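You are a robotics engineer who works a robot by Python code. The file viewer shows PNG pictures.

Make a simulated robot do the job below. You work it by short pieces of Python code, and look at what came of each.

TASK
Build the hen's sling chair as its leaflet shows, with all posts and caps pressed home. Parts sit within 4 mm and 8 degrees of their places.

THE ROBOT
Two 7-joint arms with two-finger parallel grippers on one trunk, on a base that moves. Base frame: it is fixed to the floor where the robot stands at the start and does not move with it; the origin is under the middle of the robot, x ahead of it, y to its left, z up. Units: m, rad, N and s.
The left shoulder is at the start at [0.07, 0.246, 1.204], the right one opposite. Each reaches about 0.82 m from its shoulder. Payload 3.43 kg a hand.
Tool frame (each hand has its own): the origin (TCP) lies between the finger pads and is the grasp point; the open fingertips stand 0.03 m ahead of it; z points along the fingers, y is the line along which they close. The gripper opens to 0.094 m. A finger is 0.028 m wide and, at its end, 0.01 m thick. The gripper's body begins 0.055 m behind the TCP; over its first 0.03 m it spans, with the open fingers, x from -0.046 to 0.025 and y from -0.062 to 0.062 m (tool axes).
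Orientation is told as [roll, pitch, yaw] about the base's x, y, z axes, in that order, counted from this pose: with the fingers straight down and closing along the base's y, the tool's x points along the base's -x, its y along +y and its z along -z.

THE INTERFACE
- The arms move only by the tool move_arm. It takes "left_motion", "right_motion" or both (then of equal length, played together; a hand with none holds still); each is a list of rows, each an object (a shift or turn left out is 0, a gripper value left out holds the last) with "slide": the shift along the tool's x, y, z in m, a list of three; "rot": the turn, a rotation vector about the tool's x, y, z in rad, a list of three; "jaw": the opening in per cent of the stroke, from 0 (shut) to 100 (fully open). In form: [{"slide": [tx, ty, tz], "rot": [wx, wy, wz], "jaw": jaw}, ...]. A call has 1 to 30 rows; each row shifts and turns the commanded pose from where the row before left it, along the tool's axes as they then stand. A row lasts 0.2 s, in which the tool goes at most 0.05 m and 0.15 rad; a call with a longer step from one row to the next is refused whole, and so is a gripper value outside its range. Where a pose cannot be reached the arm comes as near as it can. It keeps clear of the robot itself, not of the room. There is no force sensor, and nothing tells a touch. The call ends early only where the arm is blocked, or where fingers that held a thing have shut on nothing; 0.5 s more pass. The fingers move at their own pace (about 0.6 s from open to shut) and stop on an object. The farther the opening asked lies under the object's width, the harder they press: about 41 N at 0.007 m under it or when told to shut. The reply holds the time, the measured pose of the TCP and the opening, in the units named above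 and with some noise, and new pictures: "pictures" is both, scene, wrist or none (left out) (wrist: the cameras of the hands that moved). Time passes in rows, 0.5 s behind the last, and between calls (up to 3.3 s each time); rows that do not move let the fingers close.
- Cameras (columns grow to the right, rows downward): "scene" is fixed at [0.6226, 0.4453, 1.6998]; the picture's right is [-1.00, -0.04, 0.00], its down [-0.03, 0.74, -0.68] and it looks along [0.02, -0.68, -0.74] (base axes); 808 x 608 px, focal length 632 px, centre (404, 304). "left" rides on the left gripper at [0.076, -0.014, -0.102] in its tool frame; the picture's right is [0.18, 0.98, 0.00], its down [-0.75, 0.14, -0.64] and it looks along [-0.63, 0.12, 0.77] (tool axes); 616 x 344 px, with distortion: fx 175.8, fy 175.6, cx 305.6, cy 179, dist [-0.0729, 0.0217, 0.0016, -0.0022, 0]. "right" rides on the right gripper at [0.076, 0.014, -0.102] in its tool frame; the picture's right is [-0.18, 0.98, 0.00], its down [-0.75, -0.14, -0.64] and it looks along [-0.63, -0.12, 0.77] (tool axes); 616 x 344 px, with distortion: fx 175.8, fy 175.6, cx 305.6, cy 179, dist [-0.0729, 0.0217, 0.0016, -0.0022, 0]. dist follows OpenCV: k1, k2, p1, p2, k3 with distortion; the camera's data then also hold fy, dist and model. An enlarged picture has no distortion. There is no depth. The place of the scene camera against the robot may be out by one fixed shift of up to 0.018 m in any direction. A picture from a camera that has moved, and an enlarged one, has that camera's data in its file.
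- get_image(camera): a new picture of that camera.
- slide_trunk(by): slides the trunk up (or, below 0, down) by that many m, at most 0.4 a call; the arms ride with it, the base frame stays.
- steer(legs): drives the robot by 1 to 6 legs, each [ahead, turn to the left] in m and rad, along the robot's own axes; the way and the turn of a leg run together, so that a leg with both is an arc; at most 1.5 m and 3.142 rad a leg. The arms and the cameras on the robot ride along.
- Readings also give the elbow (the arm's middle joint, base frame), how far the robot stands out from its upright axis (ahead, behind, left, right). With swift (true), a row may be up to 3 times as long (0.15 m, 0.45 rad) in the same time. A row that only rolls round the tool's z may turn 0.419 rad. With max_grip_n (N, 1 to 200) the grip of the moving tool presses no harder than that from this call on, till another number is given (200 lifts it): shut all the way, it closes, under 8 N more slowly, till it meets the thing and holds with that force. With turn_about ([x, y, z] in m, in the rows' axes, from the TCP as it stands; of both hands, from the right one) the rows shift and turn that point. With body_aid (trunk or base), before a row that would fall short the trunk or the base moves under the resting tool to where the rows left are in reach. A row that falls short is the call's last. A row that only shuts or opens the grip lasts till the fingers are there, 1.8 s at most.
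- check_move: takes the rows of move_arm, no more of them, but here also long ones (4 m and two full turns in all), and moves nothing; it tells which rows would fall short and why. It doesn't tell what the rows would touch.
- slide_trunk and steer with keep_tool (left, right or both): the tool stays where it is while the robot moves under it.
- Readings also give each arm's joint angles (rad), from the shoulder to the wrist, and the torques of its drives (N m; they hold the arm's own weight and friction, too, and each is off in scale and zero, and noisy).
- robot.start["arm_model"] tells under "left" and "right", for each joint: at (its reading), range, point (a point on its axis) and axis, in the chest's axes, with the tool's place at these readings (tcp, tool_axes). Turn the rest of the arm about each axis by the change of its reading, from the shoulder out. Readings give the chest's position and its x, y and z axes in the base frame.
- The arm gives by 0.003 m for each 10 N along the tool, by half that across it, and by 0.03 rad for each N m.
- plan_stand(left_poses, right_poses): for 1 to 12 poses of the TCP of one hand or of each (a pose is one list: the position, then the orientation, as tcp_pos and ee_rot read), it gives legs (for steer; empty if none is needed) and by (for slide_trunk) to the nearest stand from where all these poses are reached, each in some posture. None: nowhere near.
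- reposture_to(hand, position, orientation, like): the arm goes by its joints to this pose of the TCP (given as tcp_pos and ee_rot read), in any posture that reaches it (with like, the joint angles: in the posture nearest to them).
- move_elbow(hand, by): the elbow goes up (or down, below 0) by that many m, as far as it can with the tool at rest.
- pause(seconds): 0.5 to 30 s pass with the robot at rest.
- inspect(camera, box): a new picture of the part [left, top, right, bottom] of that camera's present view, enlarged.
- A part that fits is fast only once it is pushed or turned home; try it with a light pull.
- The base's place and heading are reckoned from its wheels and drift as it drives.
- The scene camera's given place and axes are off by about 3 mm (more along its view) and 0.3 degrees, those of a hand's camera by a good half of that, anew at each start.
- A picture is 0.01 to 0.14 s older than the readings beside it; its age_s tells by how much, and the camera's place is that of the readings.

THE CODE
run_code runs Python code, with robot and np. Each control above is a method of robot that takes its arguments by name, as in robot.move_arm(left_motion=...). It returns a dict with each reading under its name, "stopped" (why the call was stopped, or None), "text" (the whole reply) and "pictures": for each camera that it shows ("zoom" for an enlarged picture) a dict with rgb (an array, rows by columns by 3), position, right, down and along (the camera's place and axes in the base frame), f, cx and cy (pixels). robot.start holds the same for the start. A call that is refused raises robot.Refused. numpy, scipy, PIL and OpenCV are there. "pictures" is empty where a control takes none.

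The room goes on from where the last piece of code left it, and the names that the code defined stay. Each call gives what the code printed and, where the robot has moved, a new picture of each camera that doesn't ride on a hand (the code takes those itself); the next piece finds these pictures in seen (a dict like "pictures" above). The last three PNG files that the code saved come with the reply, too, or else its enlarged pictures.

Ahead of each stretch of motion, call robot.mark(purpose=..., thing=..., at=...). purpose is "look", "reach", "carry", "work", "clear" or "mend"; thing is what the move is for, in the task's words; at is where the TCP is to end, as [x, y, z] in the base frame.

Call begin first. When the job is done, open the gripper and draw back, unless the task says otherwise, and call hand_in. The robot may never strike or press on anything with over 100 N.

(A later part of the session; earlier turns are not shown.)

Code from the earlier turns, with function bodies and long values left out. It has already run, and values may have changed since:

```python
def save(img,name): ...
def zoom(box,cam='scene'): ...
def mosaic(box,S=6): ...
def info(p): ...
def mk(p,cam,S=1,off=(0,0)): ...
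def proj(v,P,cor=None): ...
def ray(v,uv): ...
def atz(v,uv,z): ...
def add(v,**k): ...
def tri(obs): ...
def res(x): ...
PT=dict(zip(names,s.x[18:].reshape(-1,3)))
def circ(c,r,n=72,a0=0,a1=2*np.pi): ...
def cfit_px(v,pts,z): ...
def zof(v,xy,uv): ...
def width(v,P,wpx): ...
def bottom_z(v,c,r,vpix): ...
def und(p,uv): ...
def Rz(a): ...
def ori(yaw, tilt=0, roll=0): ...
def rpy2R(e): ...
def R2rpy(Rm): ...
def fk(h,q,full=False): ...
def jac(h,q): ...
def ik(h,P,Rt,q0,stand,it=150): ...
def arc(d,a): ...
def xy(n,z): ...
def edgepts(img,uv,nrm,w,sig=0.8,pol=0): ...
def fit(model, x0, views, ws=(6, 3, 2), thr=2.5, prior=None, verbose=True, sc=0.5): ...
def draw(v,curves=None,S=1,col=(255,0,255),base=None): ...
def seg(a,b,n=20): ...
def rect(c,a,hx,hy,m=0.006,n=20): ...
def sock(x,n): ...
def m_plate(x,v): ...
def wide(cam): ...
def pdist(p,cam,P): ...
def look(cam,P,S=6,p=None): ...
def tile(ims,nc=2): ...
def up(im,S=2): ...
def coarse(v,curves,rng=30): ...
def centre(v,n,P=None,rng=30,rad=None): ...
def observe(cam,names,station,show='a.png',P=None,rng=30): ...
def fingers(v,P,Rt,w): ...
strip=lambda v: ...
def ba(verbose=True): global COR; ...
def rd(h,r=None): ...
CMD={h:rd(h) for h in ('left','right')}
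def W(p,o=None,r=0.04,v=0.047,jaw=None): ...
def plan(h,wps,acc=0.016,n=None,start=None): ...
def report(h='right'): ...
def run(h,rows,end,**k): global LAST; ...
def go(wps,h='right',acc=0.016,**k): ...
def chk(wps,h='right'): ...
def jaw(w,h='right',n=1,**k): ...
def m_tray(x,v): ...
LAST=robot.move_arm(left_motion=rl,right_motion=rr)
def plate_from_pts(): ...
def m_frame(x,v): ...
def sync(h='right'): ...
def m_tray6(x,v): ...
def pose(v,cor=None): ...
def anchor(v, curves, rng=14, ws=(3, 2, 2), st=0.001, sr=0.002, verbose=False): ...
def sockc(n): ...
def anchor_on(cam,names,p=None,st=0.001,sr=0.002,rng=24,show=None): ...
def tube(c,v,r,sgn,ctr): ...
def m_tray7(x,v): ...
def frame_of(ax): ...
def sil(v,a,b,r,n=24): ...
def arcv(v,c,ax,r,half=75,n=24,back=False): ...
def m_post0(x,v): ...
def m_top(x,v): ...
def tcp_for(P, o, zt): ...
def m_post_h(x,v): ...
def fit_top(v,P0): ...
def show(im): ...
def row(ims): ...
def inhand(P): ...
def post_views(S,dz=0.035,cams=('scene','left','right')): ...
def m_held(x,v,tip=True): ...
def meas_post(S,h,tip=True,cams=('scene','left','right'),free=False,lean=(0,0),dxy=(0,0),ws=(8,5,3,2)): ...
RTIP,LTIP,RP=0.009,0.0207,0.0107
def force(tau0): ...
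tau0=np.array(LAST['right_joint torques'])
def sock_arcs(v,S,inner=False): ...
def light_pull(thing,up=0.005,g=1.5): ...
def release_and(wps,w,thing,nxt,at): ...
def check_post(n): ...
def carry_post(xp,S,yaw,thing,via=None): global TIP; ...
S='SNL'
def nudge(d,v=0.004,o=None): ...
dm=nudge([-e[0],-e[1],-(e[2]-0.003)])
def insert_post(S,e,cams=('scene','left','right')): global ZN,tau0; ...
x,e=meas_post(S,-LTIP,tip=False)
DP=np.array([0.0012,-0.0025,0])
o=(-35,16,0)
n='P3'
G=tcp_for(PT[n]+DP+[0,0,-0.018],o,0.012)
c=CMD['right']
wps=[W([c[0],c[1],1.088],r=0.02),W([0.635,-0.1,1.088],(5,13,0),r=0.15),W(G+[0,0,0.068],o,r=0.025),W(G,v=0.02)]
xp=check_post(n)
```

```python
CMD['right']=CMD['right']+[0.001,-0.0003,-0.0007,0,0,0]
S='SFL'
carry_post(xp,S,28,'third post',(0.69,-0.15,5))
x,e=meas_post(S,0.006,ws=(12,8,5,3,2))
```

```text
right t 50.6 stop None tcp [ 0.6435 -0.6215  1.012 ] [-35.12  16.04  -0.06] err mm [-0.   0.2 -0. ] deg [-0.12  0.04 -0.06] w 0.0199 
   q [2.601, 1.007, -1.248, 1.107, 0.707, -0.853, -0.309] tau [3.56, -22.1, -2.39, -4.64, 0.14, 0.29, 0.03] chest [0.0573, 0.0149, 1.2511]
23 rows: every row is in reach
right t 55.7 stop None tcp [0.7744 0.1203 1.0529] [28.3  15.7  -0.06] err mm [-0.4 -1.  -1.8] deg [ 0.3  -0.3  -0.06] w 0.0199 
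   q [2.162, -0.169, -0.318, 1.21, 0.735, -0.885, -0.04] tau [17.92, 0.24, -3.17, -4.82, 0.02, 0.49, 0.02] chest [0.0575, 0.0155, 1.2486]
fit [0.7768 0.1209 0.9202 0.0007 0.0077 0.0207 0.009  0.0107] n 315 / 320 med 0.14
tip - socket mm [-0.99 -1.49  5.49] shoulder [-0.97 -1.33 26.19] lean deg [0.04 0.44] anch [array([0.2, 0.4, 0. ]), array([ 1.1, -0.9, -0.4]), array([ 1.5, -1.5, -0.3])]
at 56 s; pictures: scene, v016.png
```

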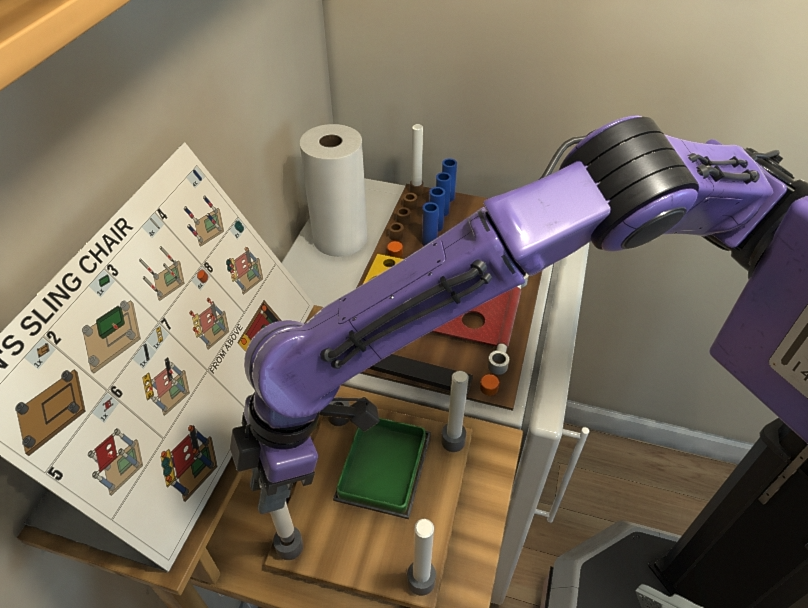

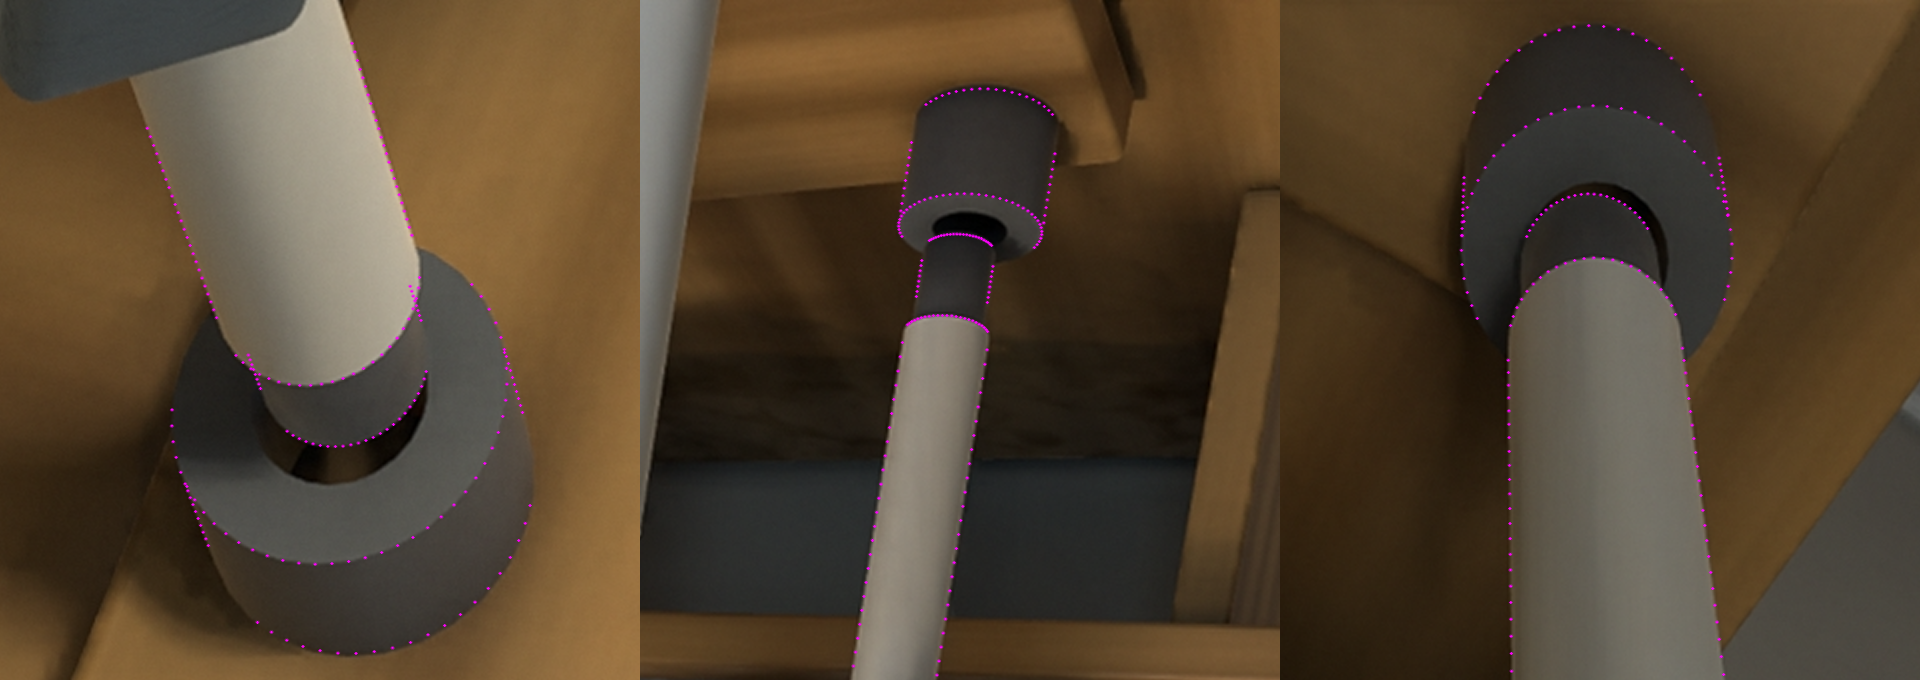

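```python
robot.mark(purpose='work',thing='third post into its socket',at=(rd('right')[:3]-[e[0],e[1],e[2]+LTIP]).tolist())
nudge([-e[0],-e[1],-(e[2]-0.003)])
x,e=meas_post(S,0.003)
assert np.hypot(*e[:2])<0.0009
x,e=insert_post(S,e)
```

```text
right t 56.6 stop None tcp [0.7761 0.1229 1.0526] [28.19 15.7  -0.06] err mm [0.3 0.1 0.4] deg [ 0.19 -0.3  -0.06] w 0.0199 
   q [2.15, -0.168, -0.319, 1.194, 0.733, -0.888, -0.031] tau [17.81, 0.54, -3.08, -5.01, 0.08, 0.5, 0.01] chest [0.0574, 0.0155, 1.2486]
fit [ 0.7784  0.1231  0.9185 -0.001   0.0094  0.0207  0.009   0.0107] n 316 / 320 med 0.15
tip - socket mm [0.68 0.58 3.81] shoulder [ 0.66  0.78 24.51] lean deg [-0.06  0.54] anch [array([0.2, 0.4, 0.1]), array([ 1.1, -1.1, -0.6]), array([-0.4, -0.6,  0.5])]
right t 57.9 stop None tcp [0.7743 0.1224 1.0426] [28.07 15.99 -0.17] err mm [-0.9  0.1  0.2] deg [ 0.07 -0.01 -0.17] w 0.0198 
   q [2.142, -0.169, -0.314, 1.206, 0.73, -0.859, -0.047] tau [18.59, -1.06, -3.28, -4.8, 0.02, 0.32, 0.09] chest [0.0575, 0.0155, 1.2486]
F [-5.1  0.6  2.3]
fit [ 0.777   0.1224  0.9091 -0.003   0.0082  0.0207  0.009   0.0107] n 216 / 216 med 0.1
tip - socket mm [-0.66 -0.07 -5.67] shoulder [-0.73  0.1  15.03] lean deg [-0.17  0.47] anch [array([0.2, 0.4, 0.1]), array([ 1.1, -1.1, -0.5]), array([ 0.1, -0.5, -0. ])]
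right t 59.3 stop None tcp [0.7762 0.1216 1.0274] [27.96 16.1  -0.11] err mm [ 0.3 -0.8  9. ] deg [-0.04  0.1  -0.11] w 0.0198 
   q [2.101, -0.154, -0.309, 1.185, 0.724, -0.833, -0.059] tau [9.27, -0.97, -1.2, -1.16, 0.06, -0.26, 0.02] chest [0.0549, 0.015, 1.25]
F [  0.7   3.9 -14.2]
fit [ 0.7777  0.1223  0.8943 -0.0013  0.0011  0.0207  0.009   0.0107] n 216 / 216 med 0.1
tip - socket mm [  0.02  -0.02 -20.48] shoulder [-0.01 -0.    0.22] lean deg [-0.07  0.06] anch [array([0.1, 0.4, 0.2]), array([ 1. , -0.2,  0. ]), array([-0.5, -1.3, -0.1])]
at 59 s; pictures: scene, v017.png, v018.png, v019.png
```

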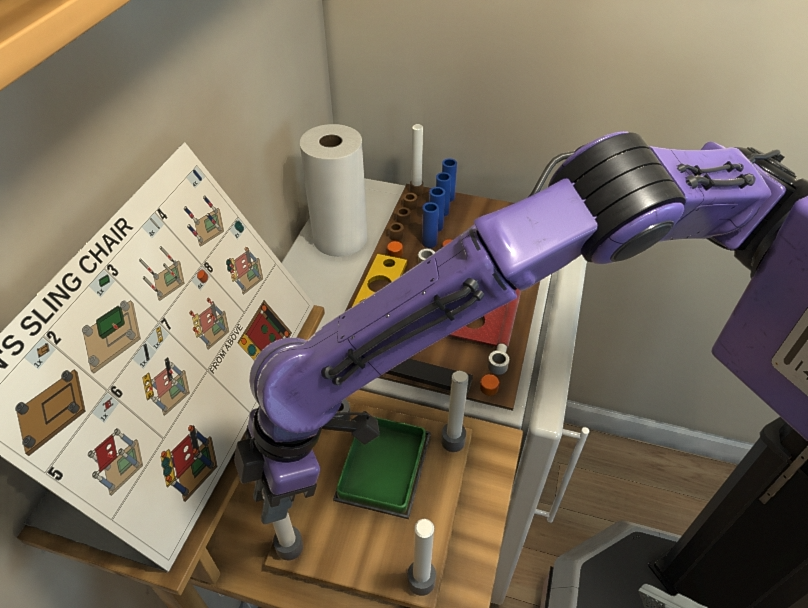

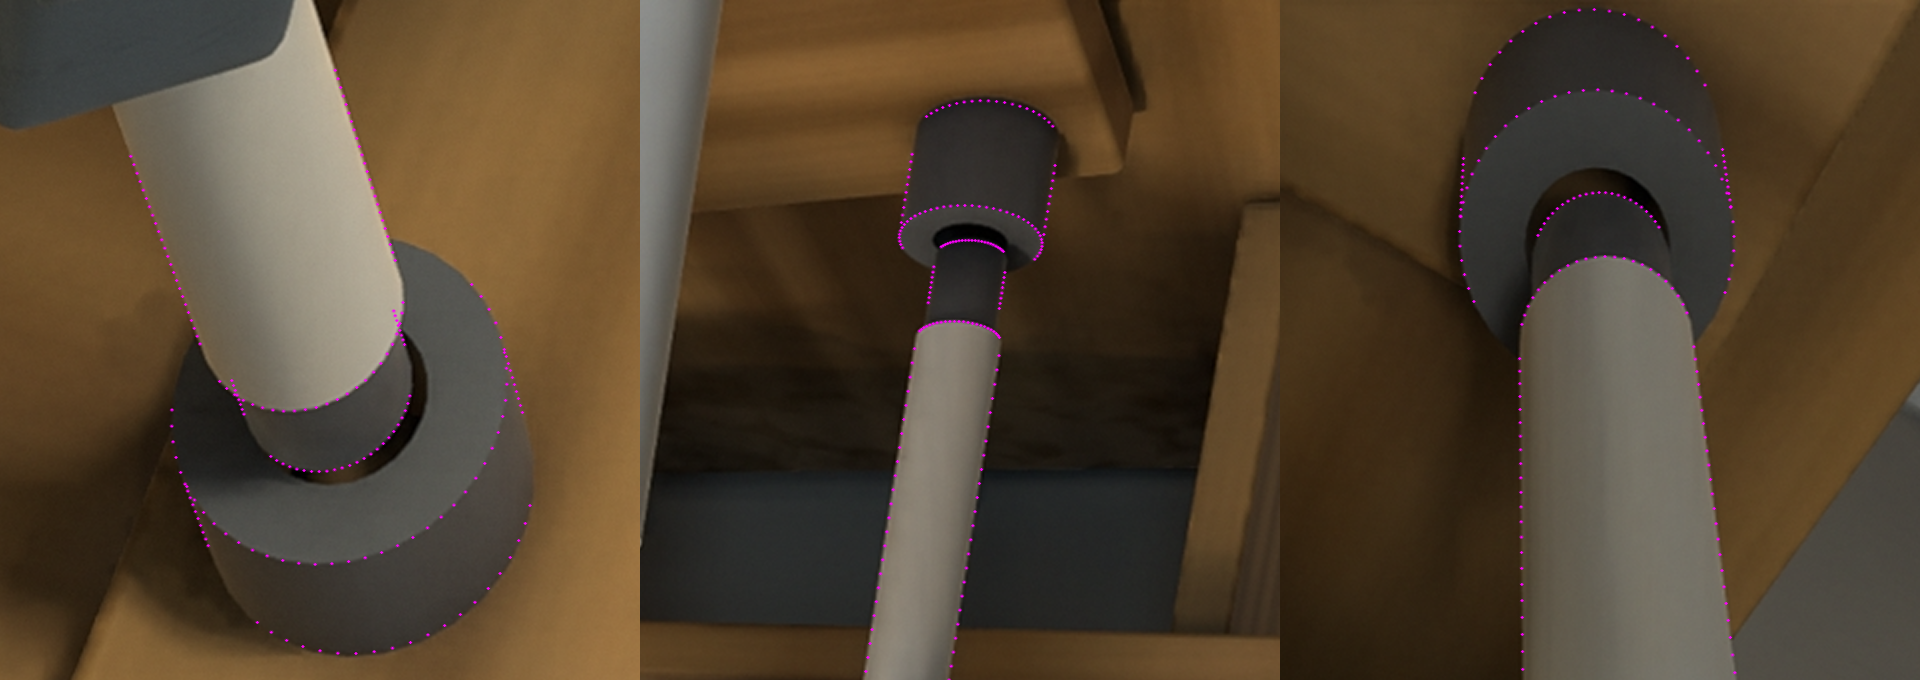

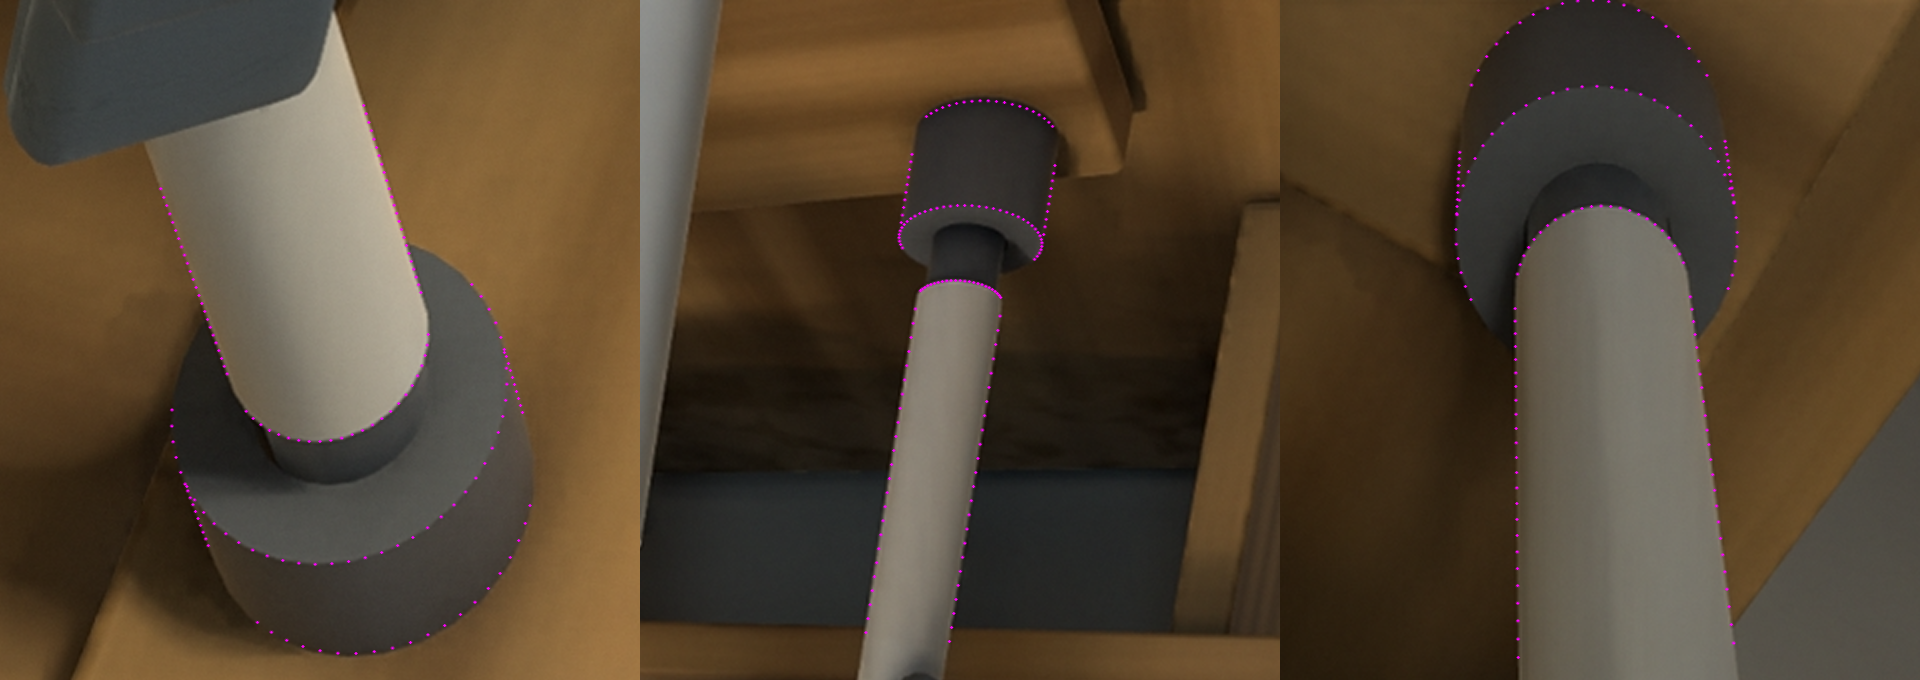

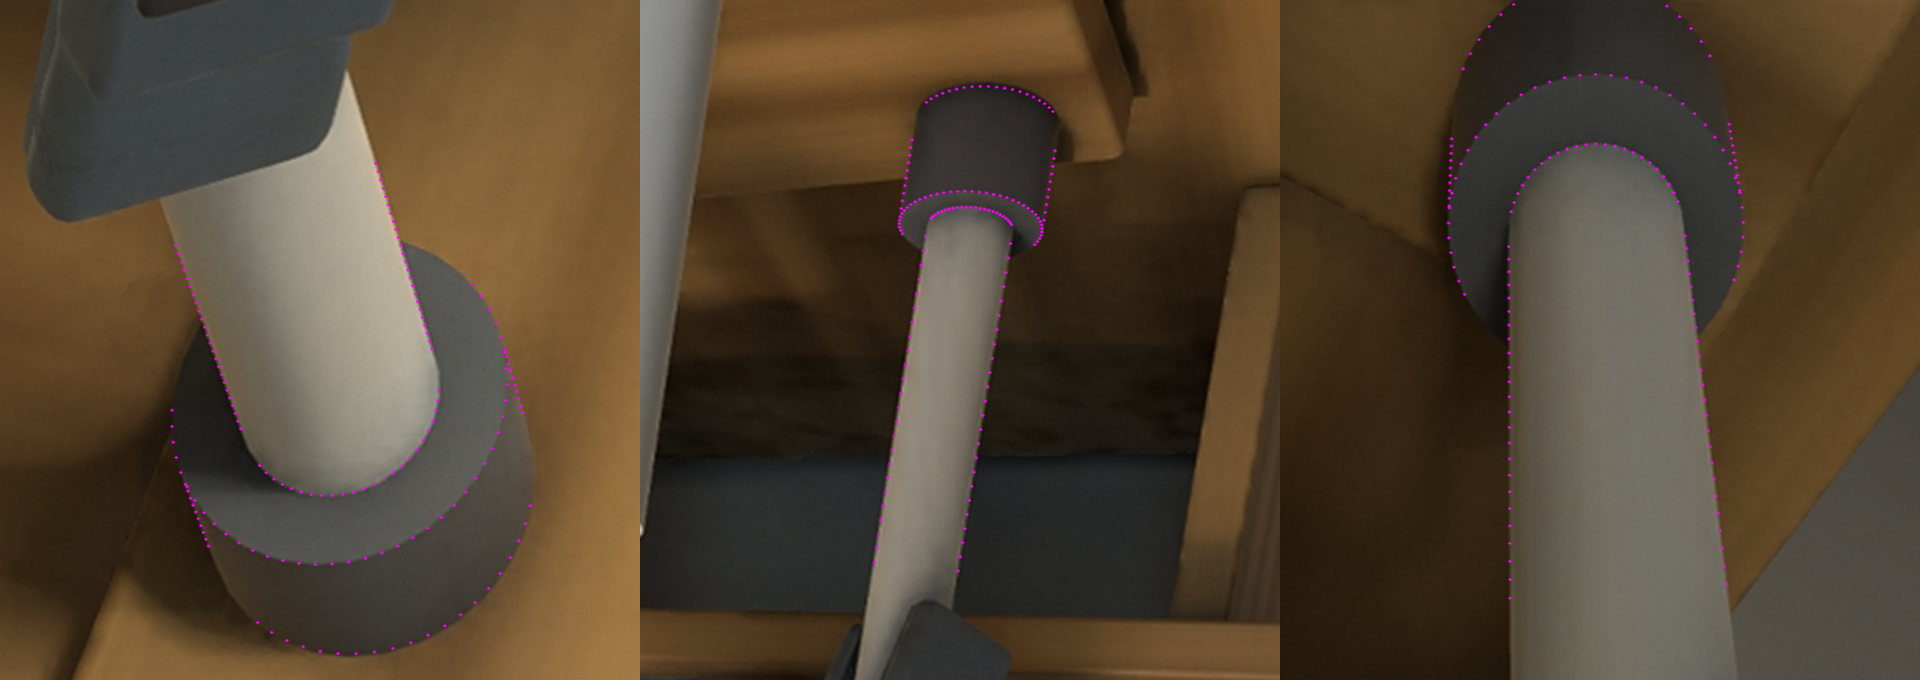

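```python
light_pull('third post'); print('F',force(tau0))
x,e=meas_post(S,-LTIP,tip=False)
assert abs(e[2]+LTIP)<0.0006
DP=np.array([0.0016,-0.0026,0])
o=(-42,18,0); n='P4'; G=tcp_for(PT[n]+DP+[0,0,-0.018],o,0.012); c=CMD['right']
wps=[W([c[0]-0.005,c[1]-0.003,1.088],r=0.02),W([0.685,-0.2,1.088],(0,17,0),r=0.15),W(G+[0,0,0.068],o,r=0.025),W(G,v=0.02)]
assert 'every row' in chk(wps)
release_and(wps,0.042,'third post','fourth post',G)
xp=check_post(n)
```

```text
right t 60.0 stop None tcp [0.7764 0.1218 1.0274] [27.9  16.04  0.06] err mm [ 0.5 -0.6  0. ] deg [-0.1   0.04  0.06] w 0.0198 
   q [2.11, -0.157, -0.307, 1.196, 0.723, -0.831, -0.058] tau [18.16, -1.41, -2.51, -4.69, 0.2, 0.65, 0.06] chest [0.0574, 0.0152, 1.2483]
right t 61.2 stop None tcp [0.7757 0.1229 1.0304] [28.13 15.76  0.06] err mm [-0.2  0.5 -2. ] deg [ 0.13 -0.24  0.06] w 0.0209 
   q [2.115, -0.157, -0.307, 1.189, 0.721, -0.848, -0.049] tau [20.72, 0.12, -3.59, -6.17, 0.19, 0.8, 0.08] chest [0.0574, 0.0143, 1.2481]
F [-2.6 -0.4  5.1]
fit [0.7778 0.1223 0.8943 0.0006 0.0018 0.0207 0.009  0.0107] n 216 / 216 med 0.1
tip - socket mm [  0.    -0.03 -20.45] shoulder [0.01 0.01 0.25] lean deg [0.04 0.1 ] anch [array([0.2, 0.2, 0.3]), array([ 0.3, -1.1, -0.3]), array([-1.4, -2.2, -1.3])]
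24 rows: every row is in reach
right t 61.9 stop None tcp [0.7754 0.1217 1.0334] [28.19 16.16 -0.23] err mm [-0.5 -0.7  1. ] deg [ 0.19  0.16 -0.23] w 0.0421 
   q [2.121, -0.162, -0.307, 1.199, 0.719, -0.836, -0.052] tau [17.78, -0.87, -3.35, -4.86, 0.06, 0.24, 0.12] chest [0.057, 0.0143, 1.2481]
right t 67.4 stop None tcp [ 0.6312 -0.6702  1.0128] [-41.77  18.05   0.29] err mm [0.7 0.1 0.2] deg [0.23 0.05 0.29] w 0.0421 
   q [2.609, 1.127, -1.309, 0.925, 0.731, -0.906, -0.209] tau [1.57, -22.43, -2.54, -5.29, 0.07, 0.3, 0.09] chest [0.0575, 0.0149, 1.2489]
fit [ 0.632  -0.6731  1.019 ] n 97 / 100 med 0.27
post - expected mm [-1.3 -0.3 -0.2] in tool [ 1.3 -1.7 12. ]
at 67 s; pictures: scene, v020.png, v021.png
```

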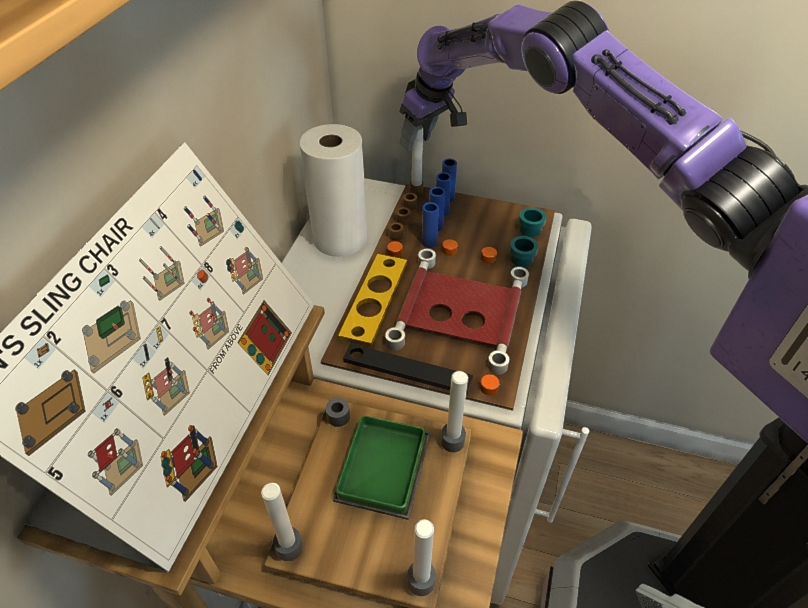

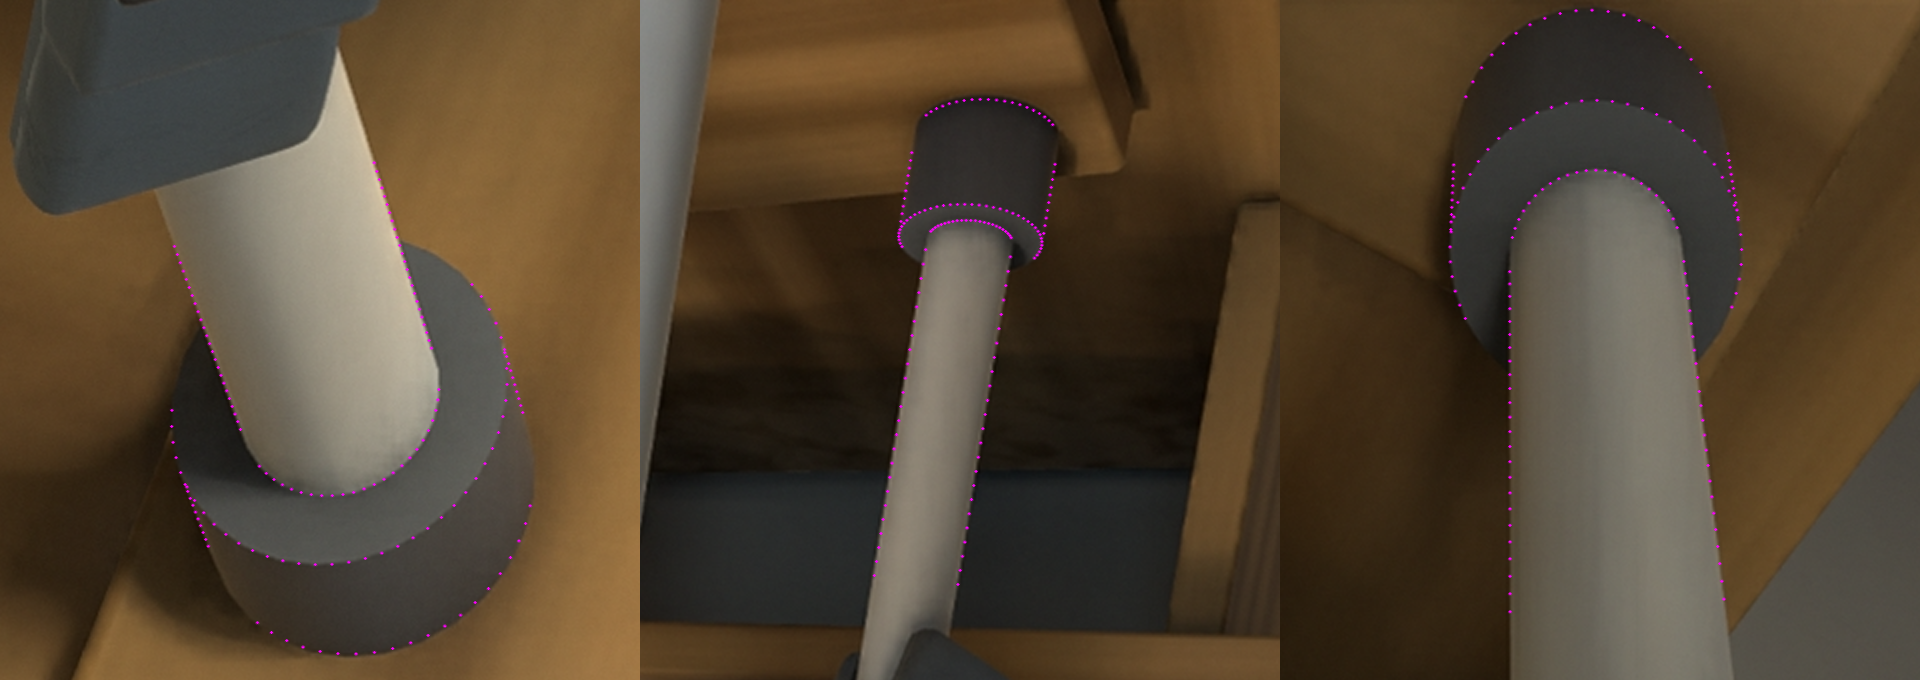

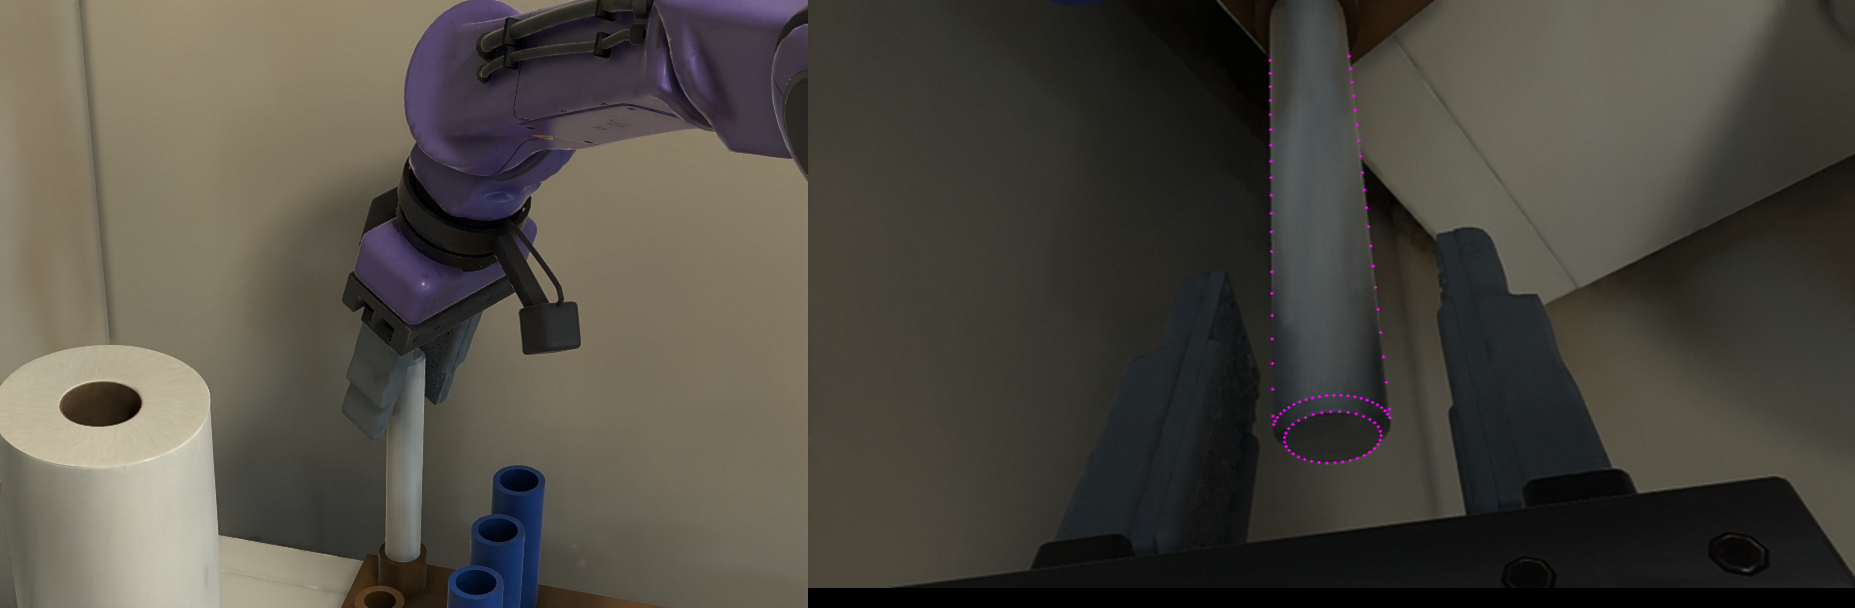

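```python
S='SFR'
carry_post(xp,S,10,'fourth post',(0.69,-0.3,-10))
x,e=meas_post(S,0.006,ws=(12,8,5,3,2))
```

```text
right t 68.8 stop None tcp [ 0.6311 -0.6702  1.0129] [-41.71  18.05   0.  ] err mm [0.6 0.1 0.3] deg [0.29 0.05 0.  ] w 0.0203 
   q [2.606, 1.124, -1.307, 0.929, 0.728, -0.902, -0.208] tau [2.5, -24.66, -1.65, -5.41, 0.49, 0.21, 0.11] chest [0.0575, 0.0145, 1.2489]
19 rows: every row is in reach
right t 73.7 stop None tcp [ 0.732  -0.0855  1.0567] [ 9.74 17.99  0.11] err mm [-1.6 -1.9  1.2] deg [-0.26 -0.01  0.11] w 0.0203 
   q [2.473, 0.017, -0.464, 1.803, 0.745, -0.541, -0.346] tau [13.29, -4.34, -3.06, -4.34, 0.05, 0.51, 0.04] chest [0.0576, 0.015, 1.249]
fit [ 0.7363 -0.0855  0.9226 -0.0031  0.0052  0.0207  0.009   0.0107] n 309 / 320 med 0.22
tip - socket mm [ 0.33 -1.93  7.84] shoulder [ 0.27 -1.82 28.54] lean deg [-0.18  0.3 ] anch [array([-0.1,  0. ,  0.2]), array([ 0.4, -0.7, -0.5]), array([-1.3, -1.1, -0.2])]
at 74 s; pictures: scene, v022.png
```

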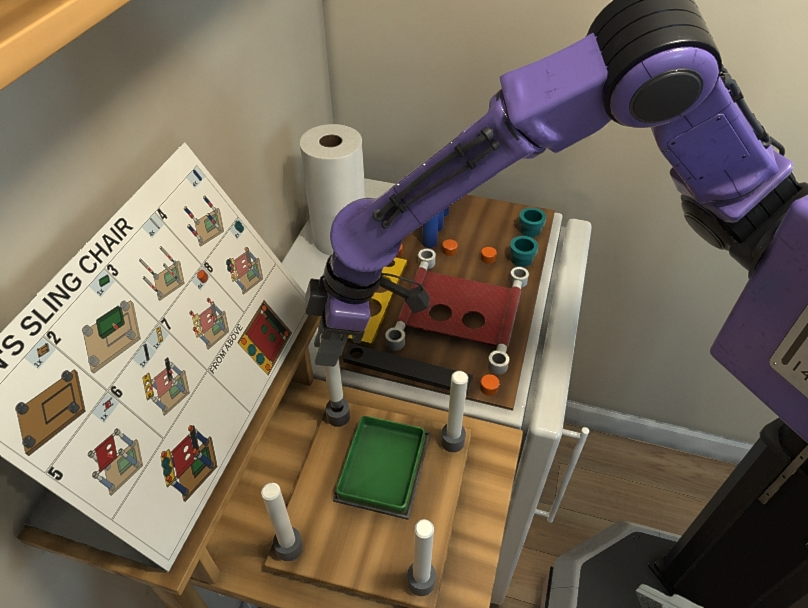

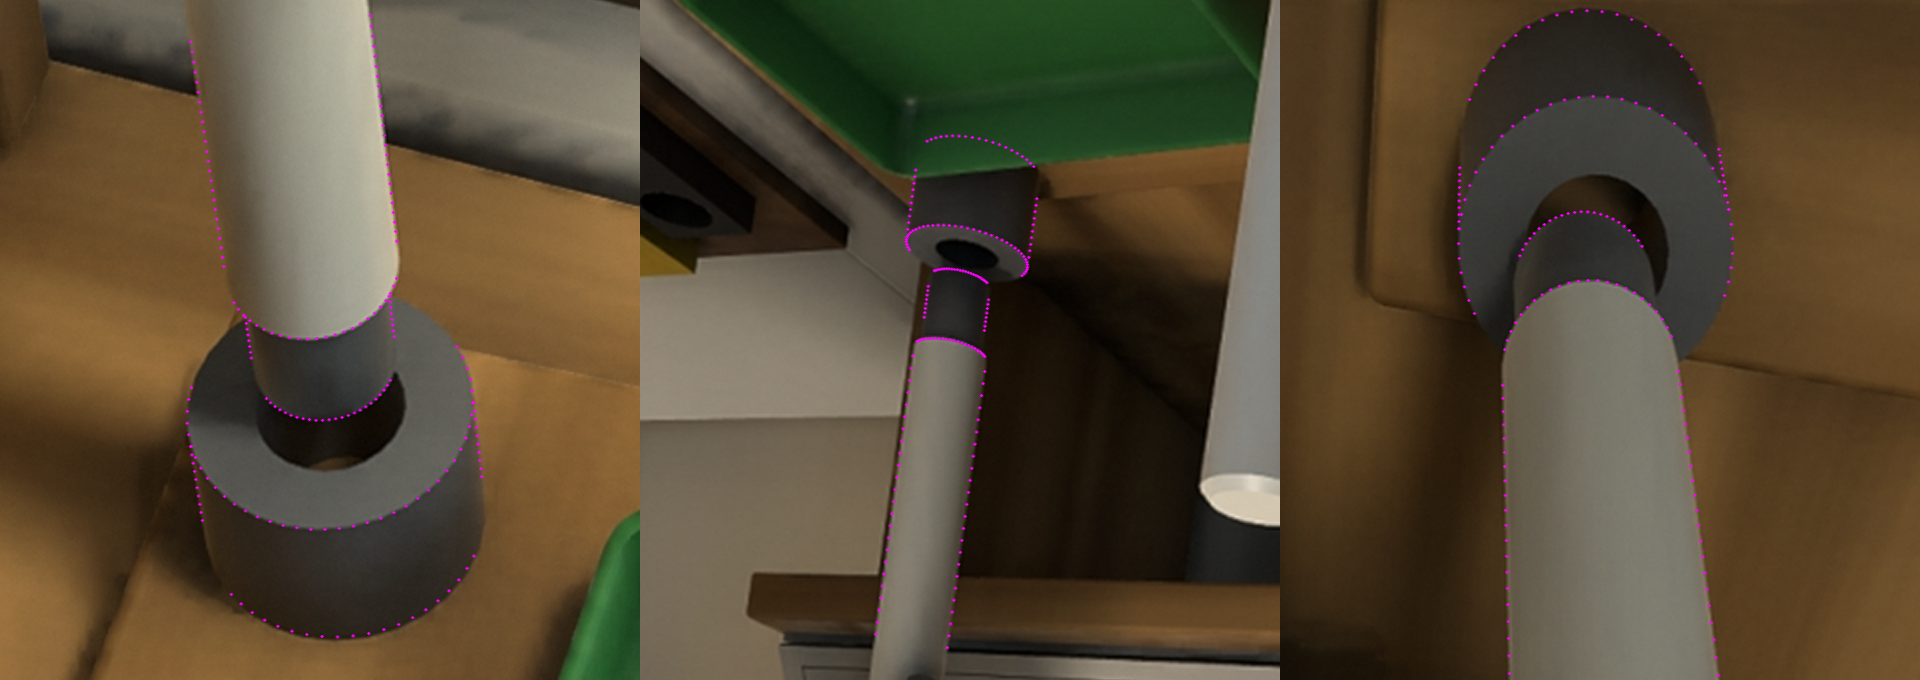

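```python
robot.mark(purpose='work',thing='fourth post into its socket',at=(rd('right')[:3]-[e[0],e[1],e[2]+LTIP]).tolist())
nudge([-0.8*e[0],-0.8*e[1],-(e[2]-0.004)])
x,e=meas_post(S,0.0035)
assert np.hypot(*e[:2])<0.001
x,e=insert_post(S,e)
```

```text
right t 74.6 stop None tcp [ 0.7315 -0.0824  1.051 ] [ 9.74 17.99  0.11] err mm [-1.9 -0.4 -0.6] deg [-0.26 -0.01  0.11] w 0.0203 
   q [2.464, 0.017, -0.456, 1.803, 0.747, -0.531, -0.347] tau [13.33, -5.39, -3.03, -4.31, 0.09, 0.29, 0.07] chest [0.0576, 0.0151, 1.249]
fit [ 0.736  -0.0828  0.9182 -0.0047  0.0051  0.0207  0.009   0.0107] n 317 / 320 med 0.21
tip - socket mm [0.06 0.75 3.39] shoulder [-0.03  0.86 24.09] lean deg [-0.27  0.29] anch [array([-0.1,  0. ,  0.1]), array([ 0.4, -0.8, -0.4]), array([-1.2, -0.6, -0.2])]
right t 75.6 stop None tcp [ 0.7337 -0.0818  1.0424] [ 9.74 17.82  0.17] err mm [0.4 0.8 0.2] deg [-0.26 -0.18  0.17] w 0.0203 
   q [2.443, 0.031, -0.449, 1.796, 0.744, -0.51, -0.36] tau [13.59, -4.71, -2.86, -4.48, 0.08, 0.49, 0.07] chest [0.0577, 0.015, 1.249]
F [ 0.4 -1.  -0.8]
fit [ 0.7366 -0.0834  0.909  -0.0032  0.0036  0.0207  0.009   0.0107] n 215 / 216 med 0.14
tip - socket mm [ 0.69  0.17 -5.75] shoulder [ 0.63  0.25 14.95] lean deg [-0.18  0.2 ] anch [array([-0.1,  0. ,  0.1]), array([ 0.4, -0.7, -0.5]), array([-1.2, -1.6, -0.8])]
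right t 77.0 stop None tcp [ 0.7324 -0.0836  1.0273] [ 9.68 18.05  0.06] err mm [-0.2 -0.8  9. ] deg [-0.32  0.05  0.06] w 0.0202 
   q [2.412, 0.059, -0.429, 1.789, 0.738, -0.464, -0.384] tau [6.44, -2.7, -0.46, -0.05, -0.07, -1.12, 0.04] chest [0.0548, 0.0158, 1.2508]
F [  0.6   0.2 -15.3]
fit [ 0.736  -0.0836  0.8944 -0.0038  0.0011  0.0207  0.009   0.0107] n 216 / 216 med 0.17
tip - socket mm [  0.04   0.01 -20.42] shoulder [-0.04  0.03  0.28] lean deg [-0.22  0.06] anch [array([-0.1,  0. ,  0.1]), array([ 0.7, -0.7, -0.4]), array([-1.4, -0.2,  0.3])]
at 77 s; pictures: scene, v023.png, v024.png, v025.png
```

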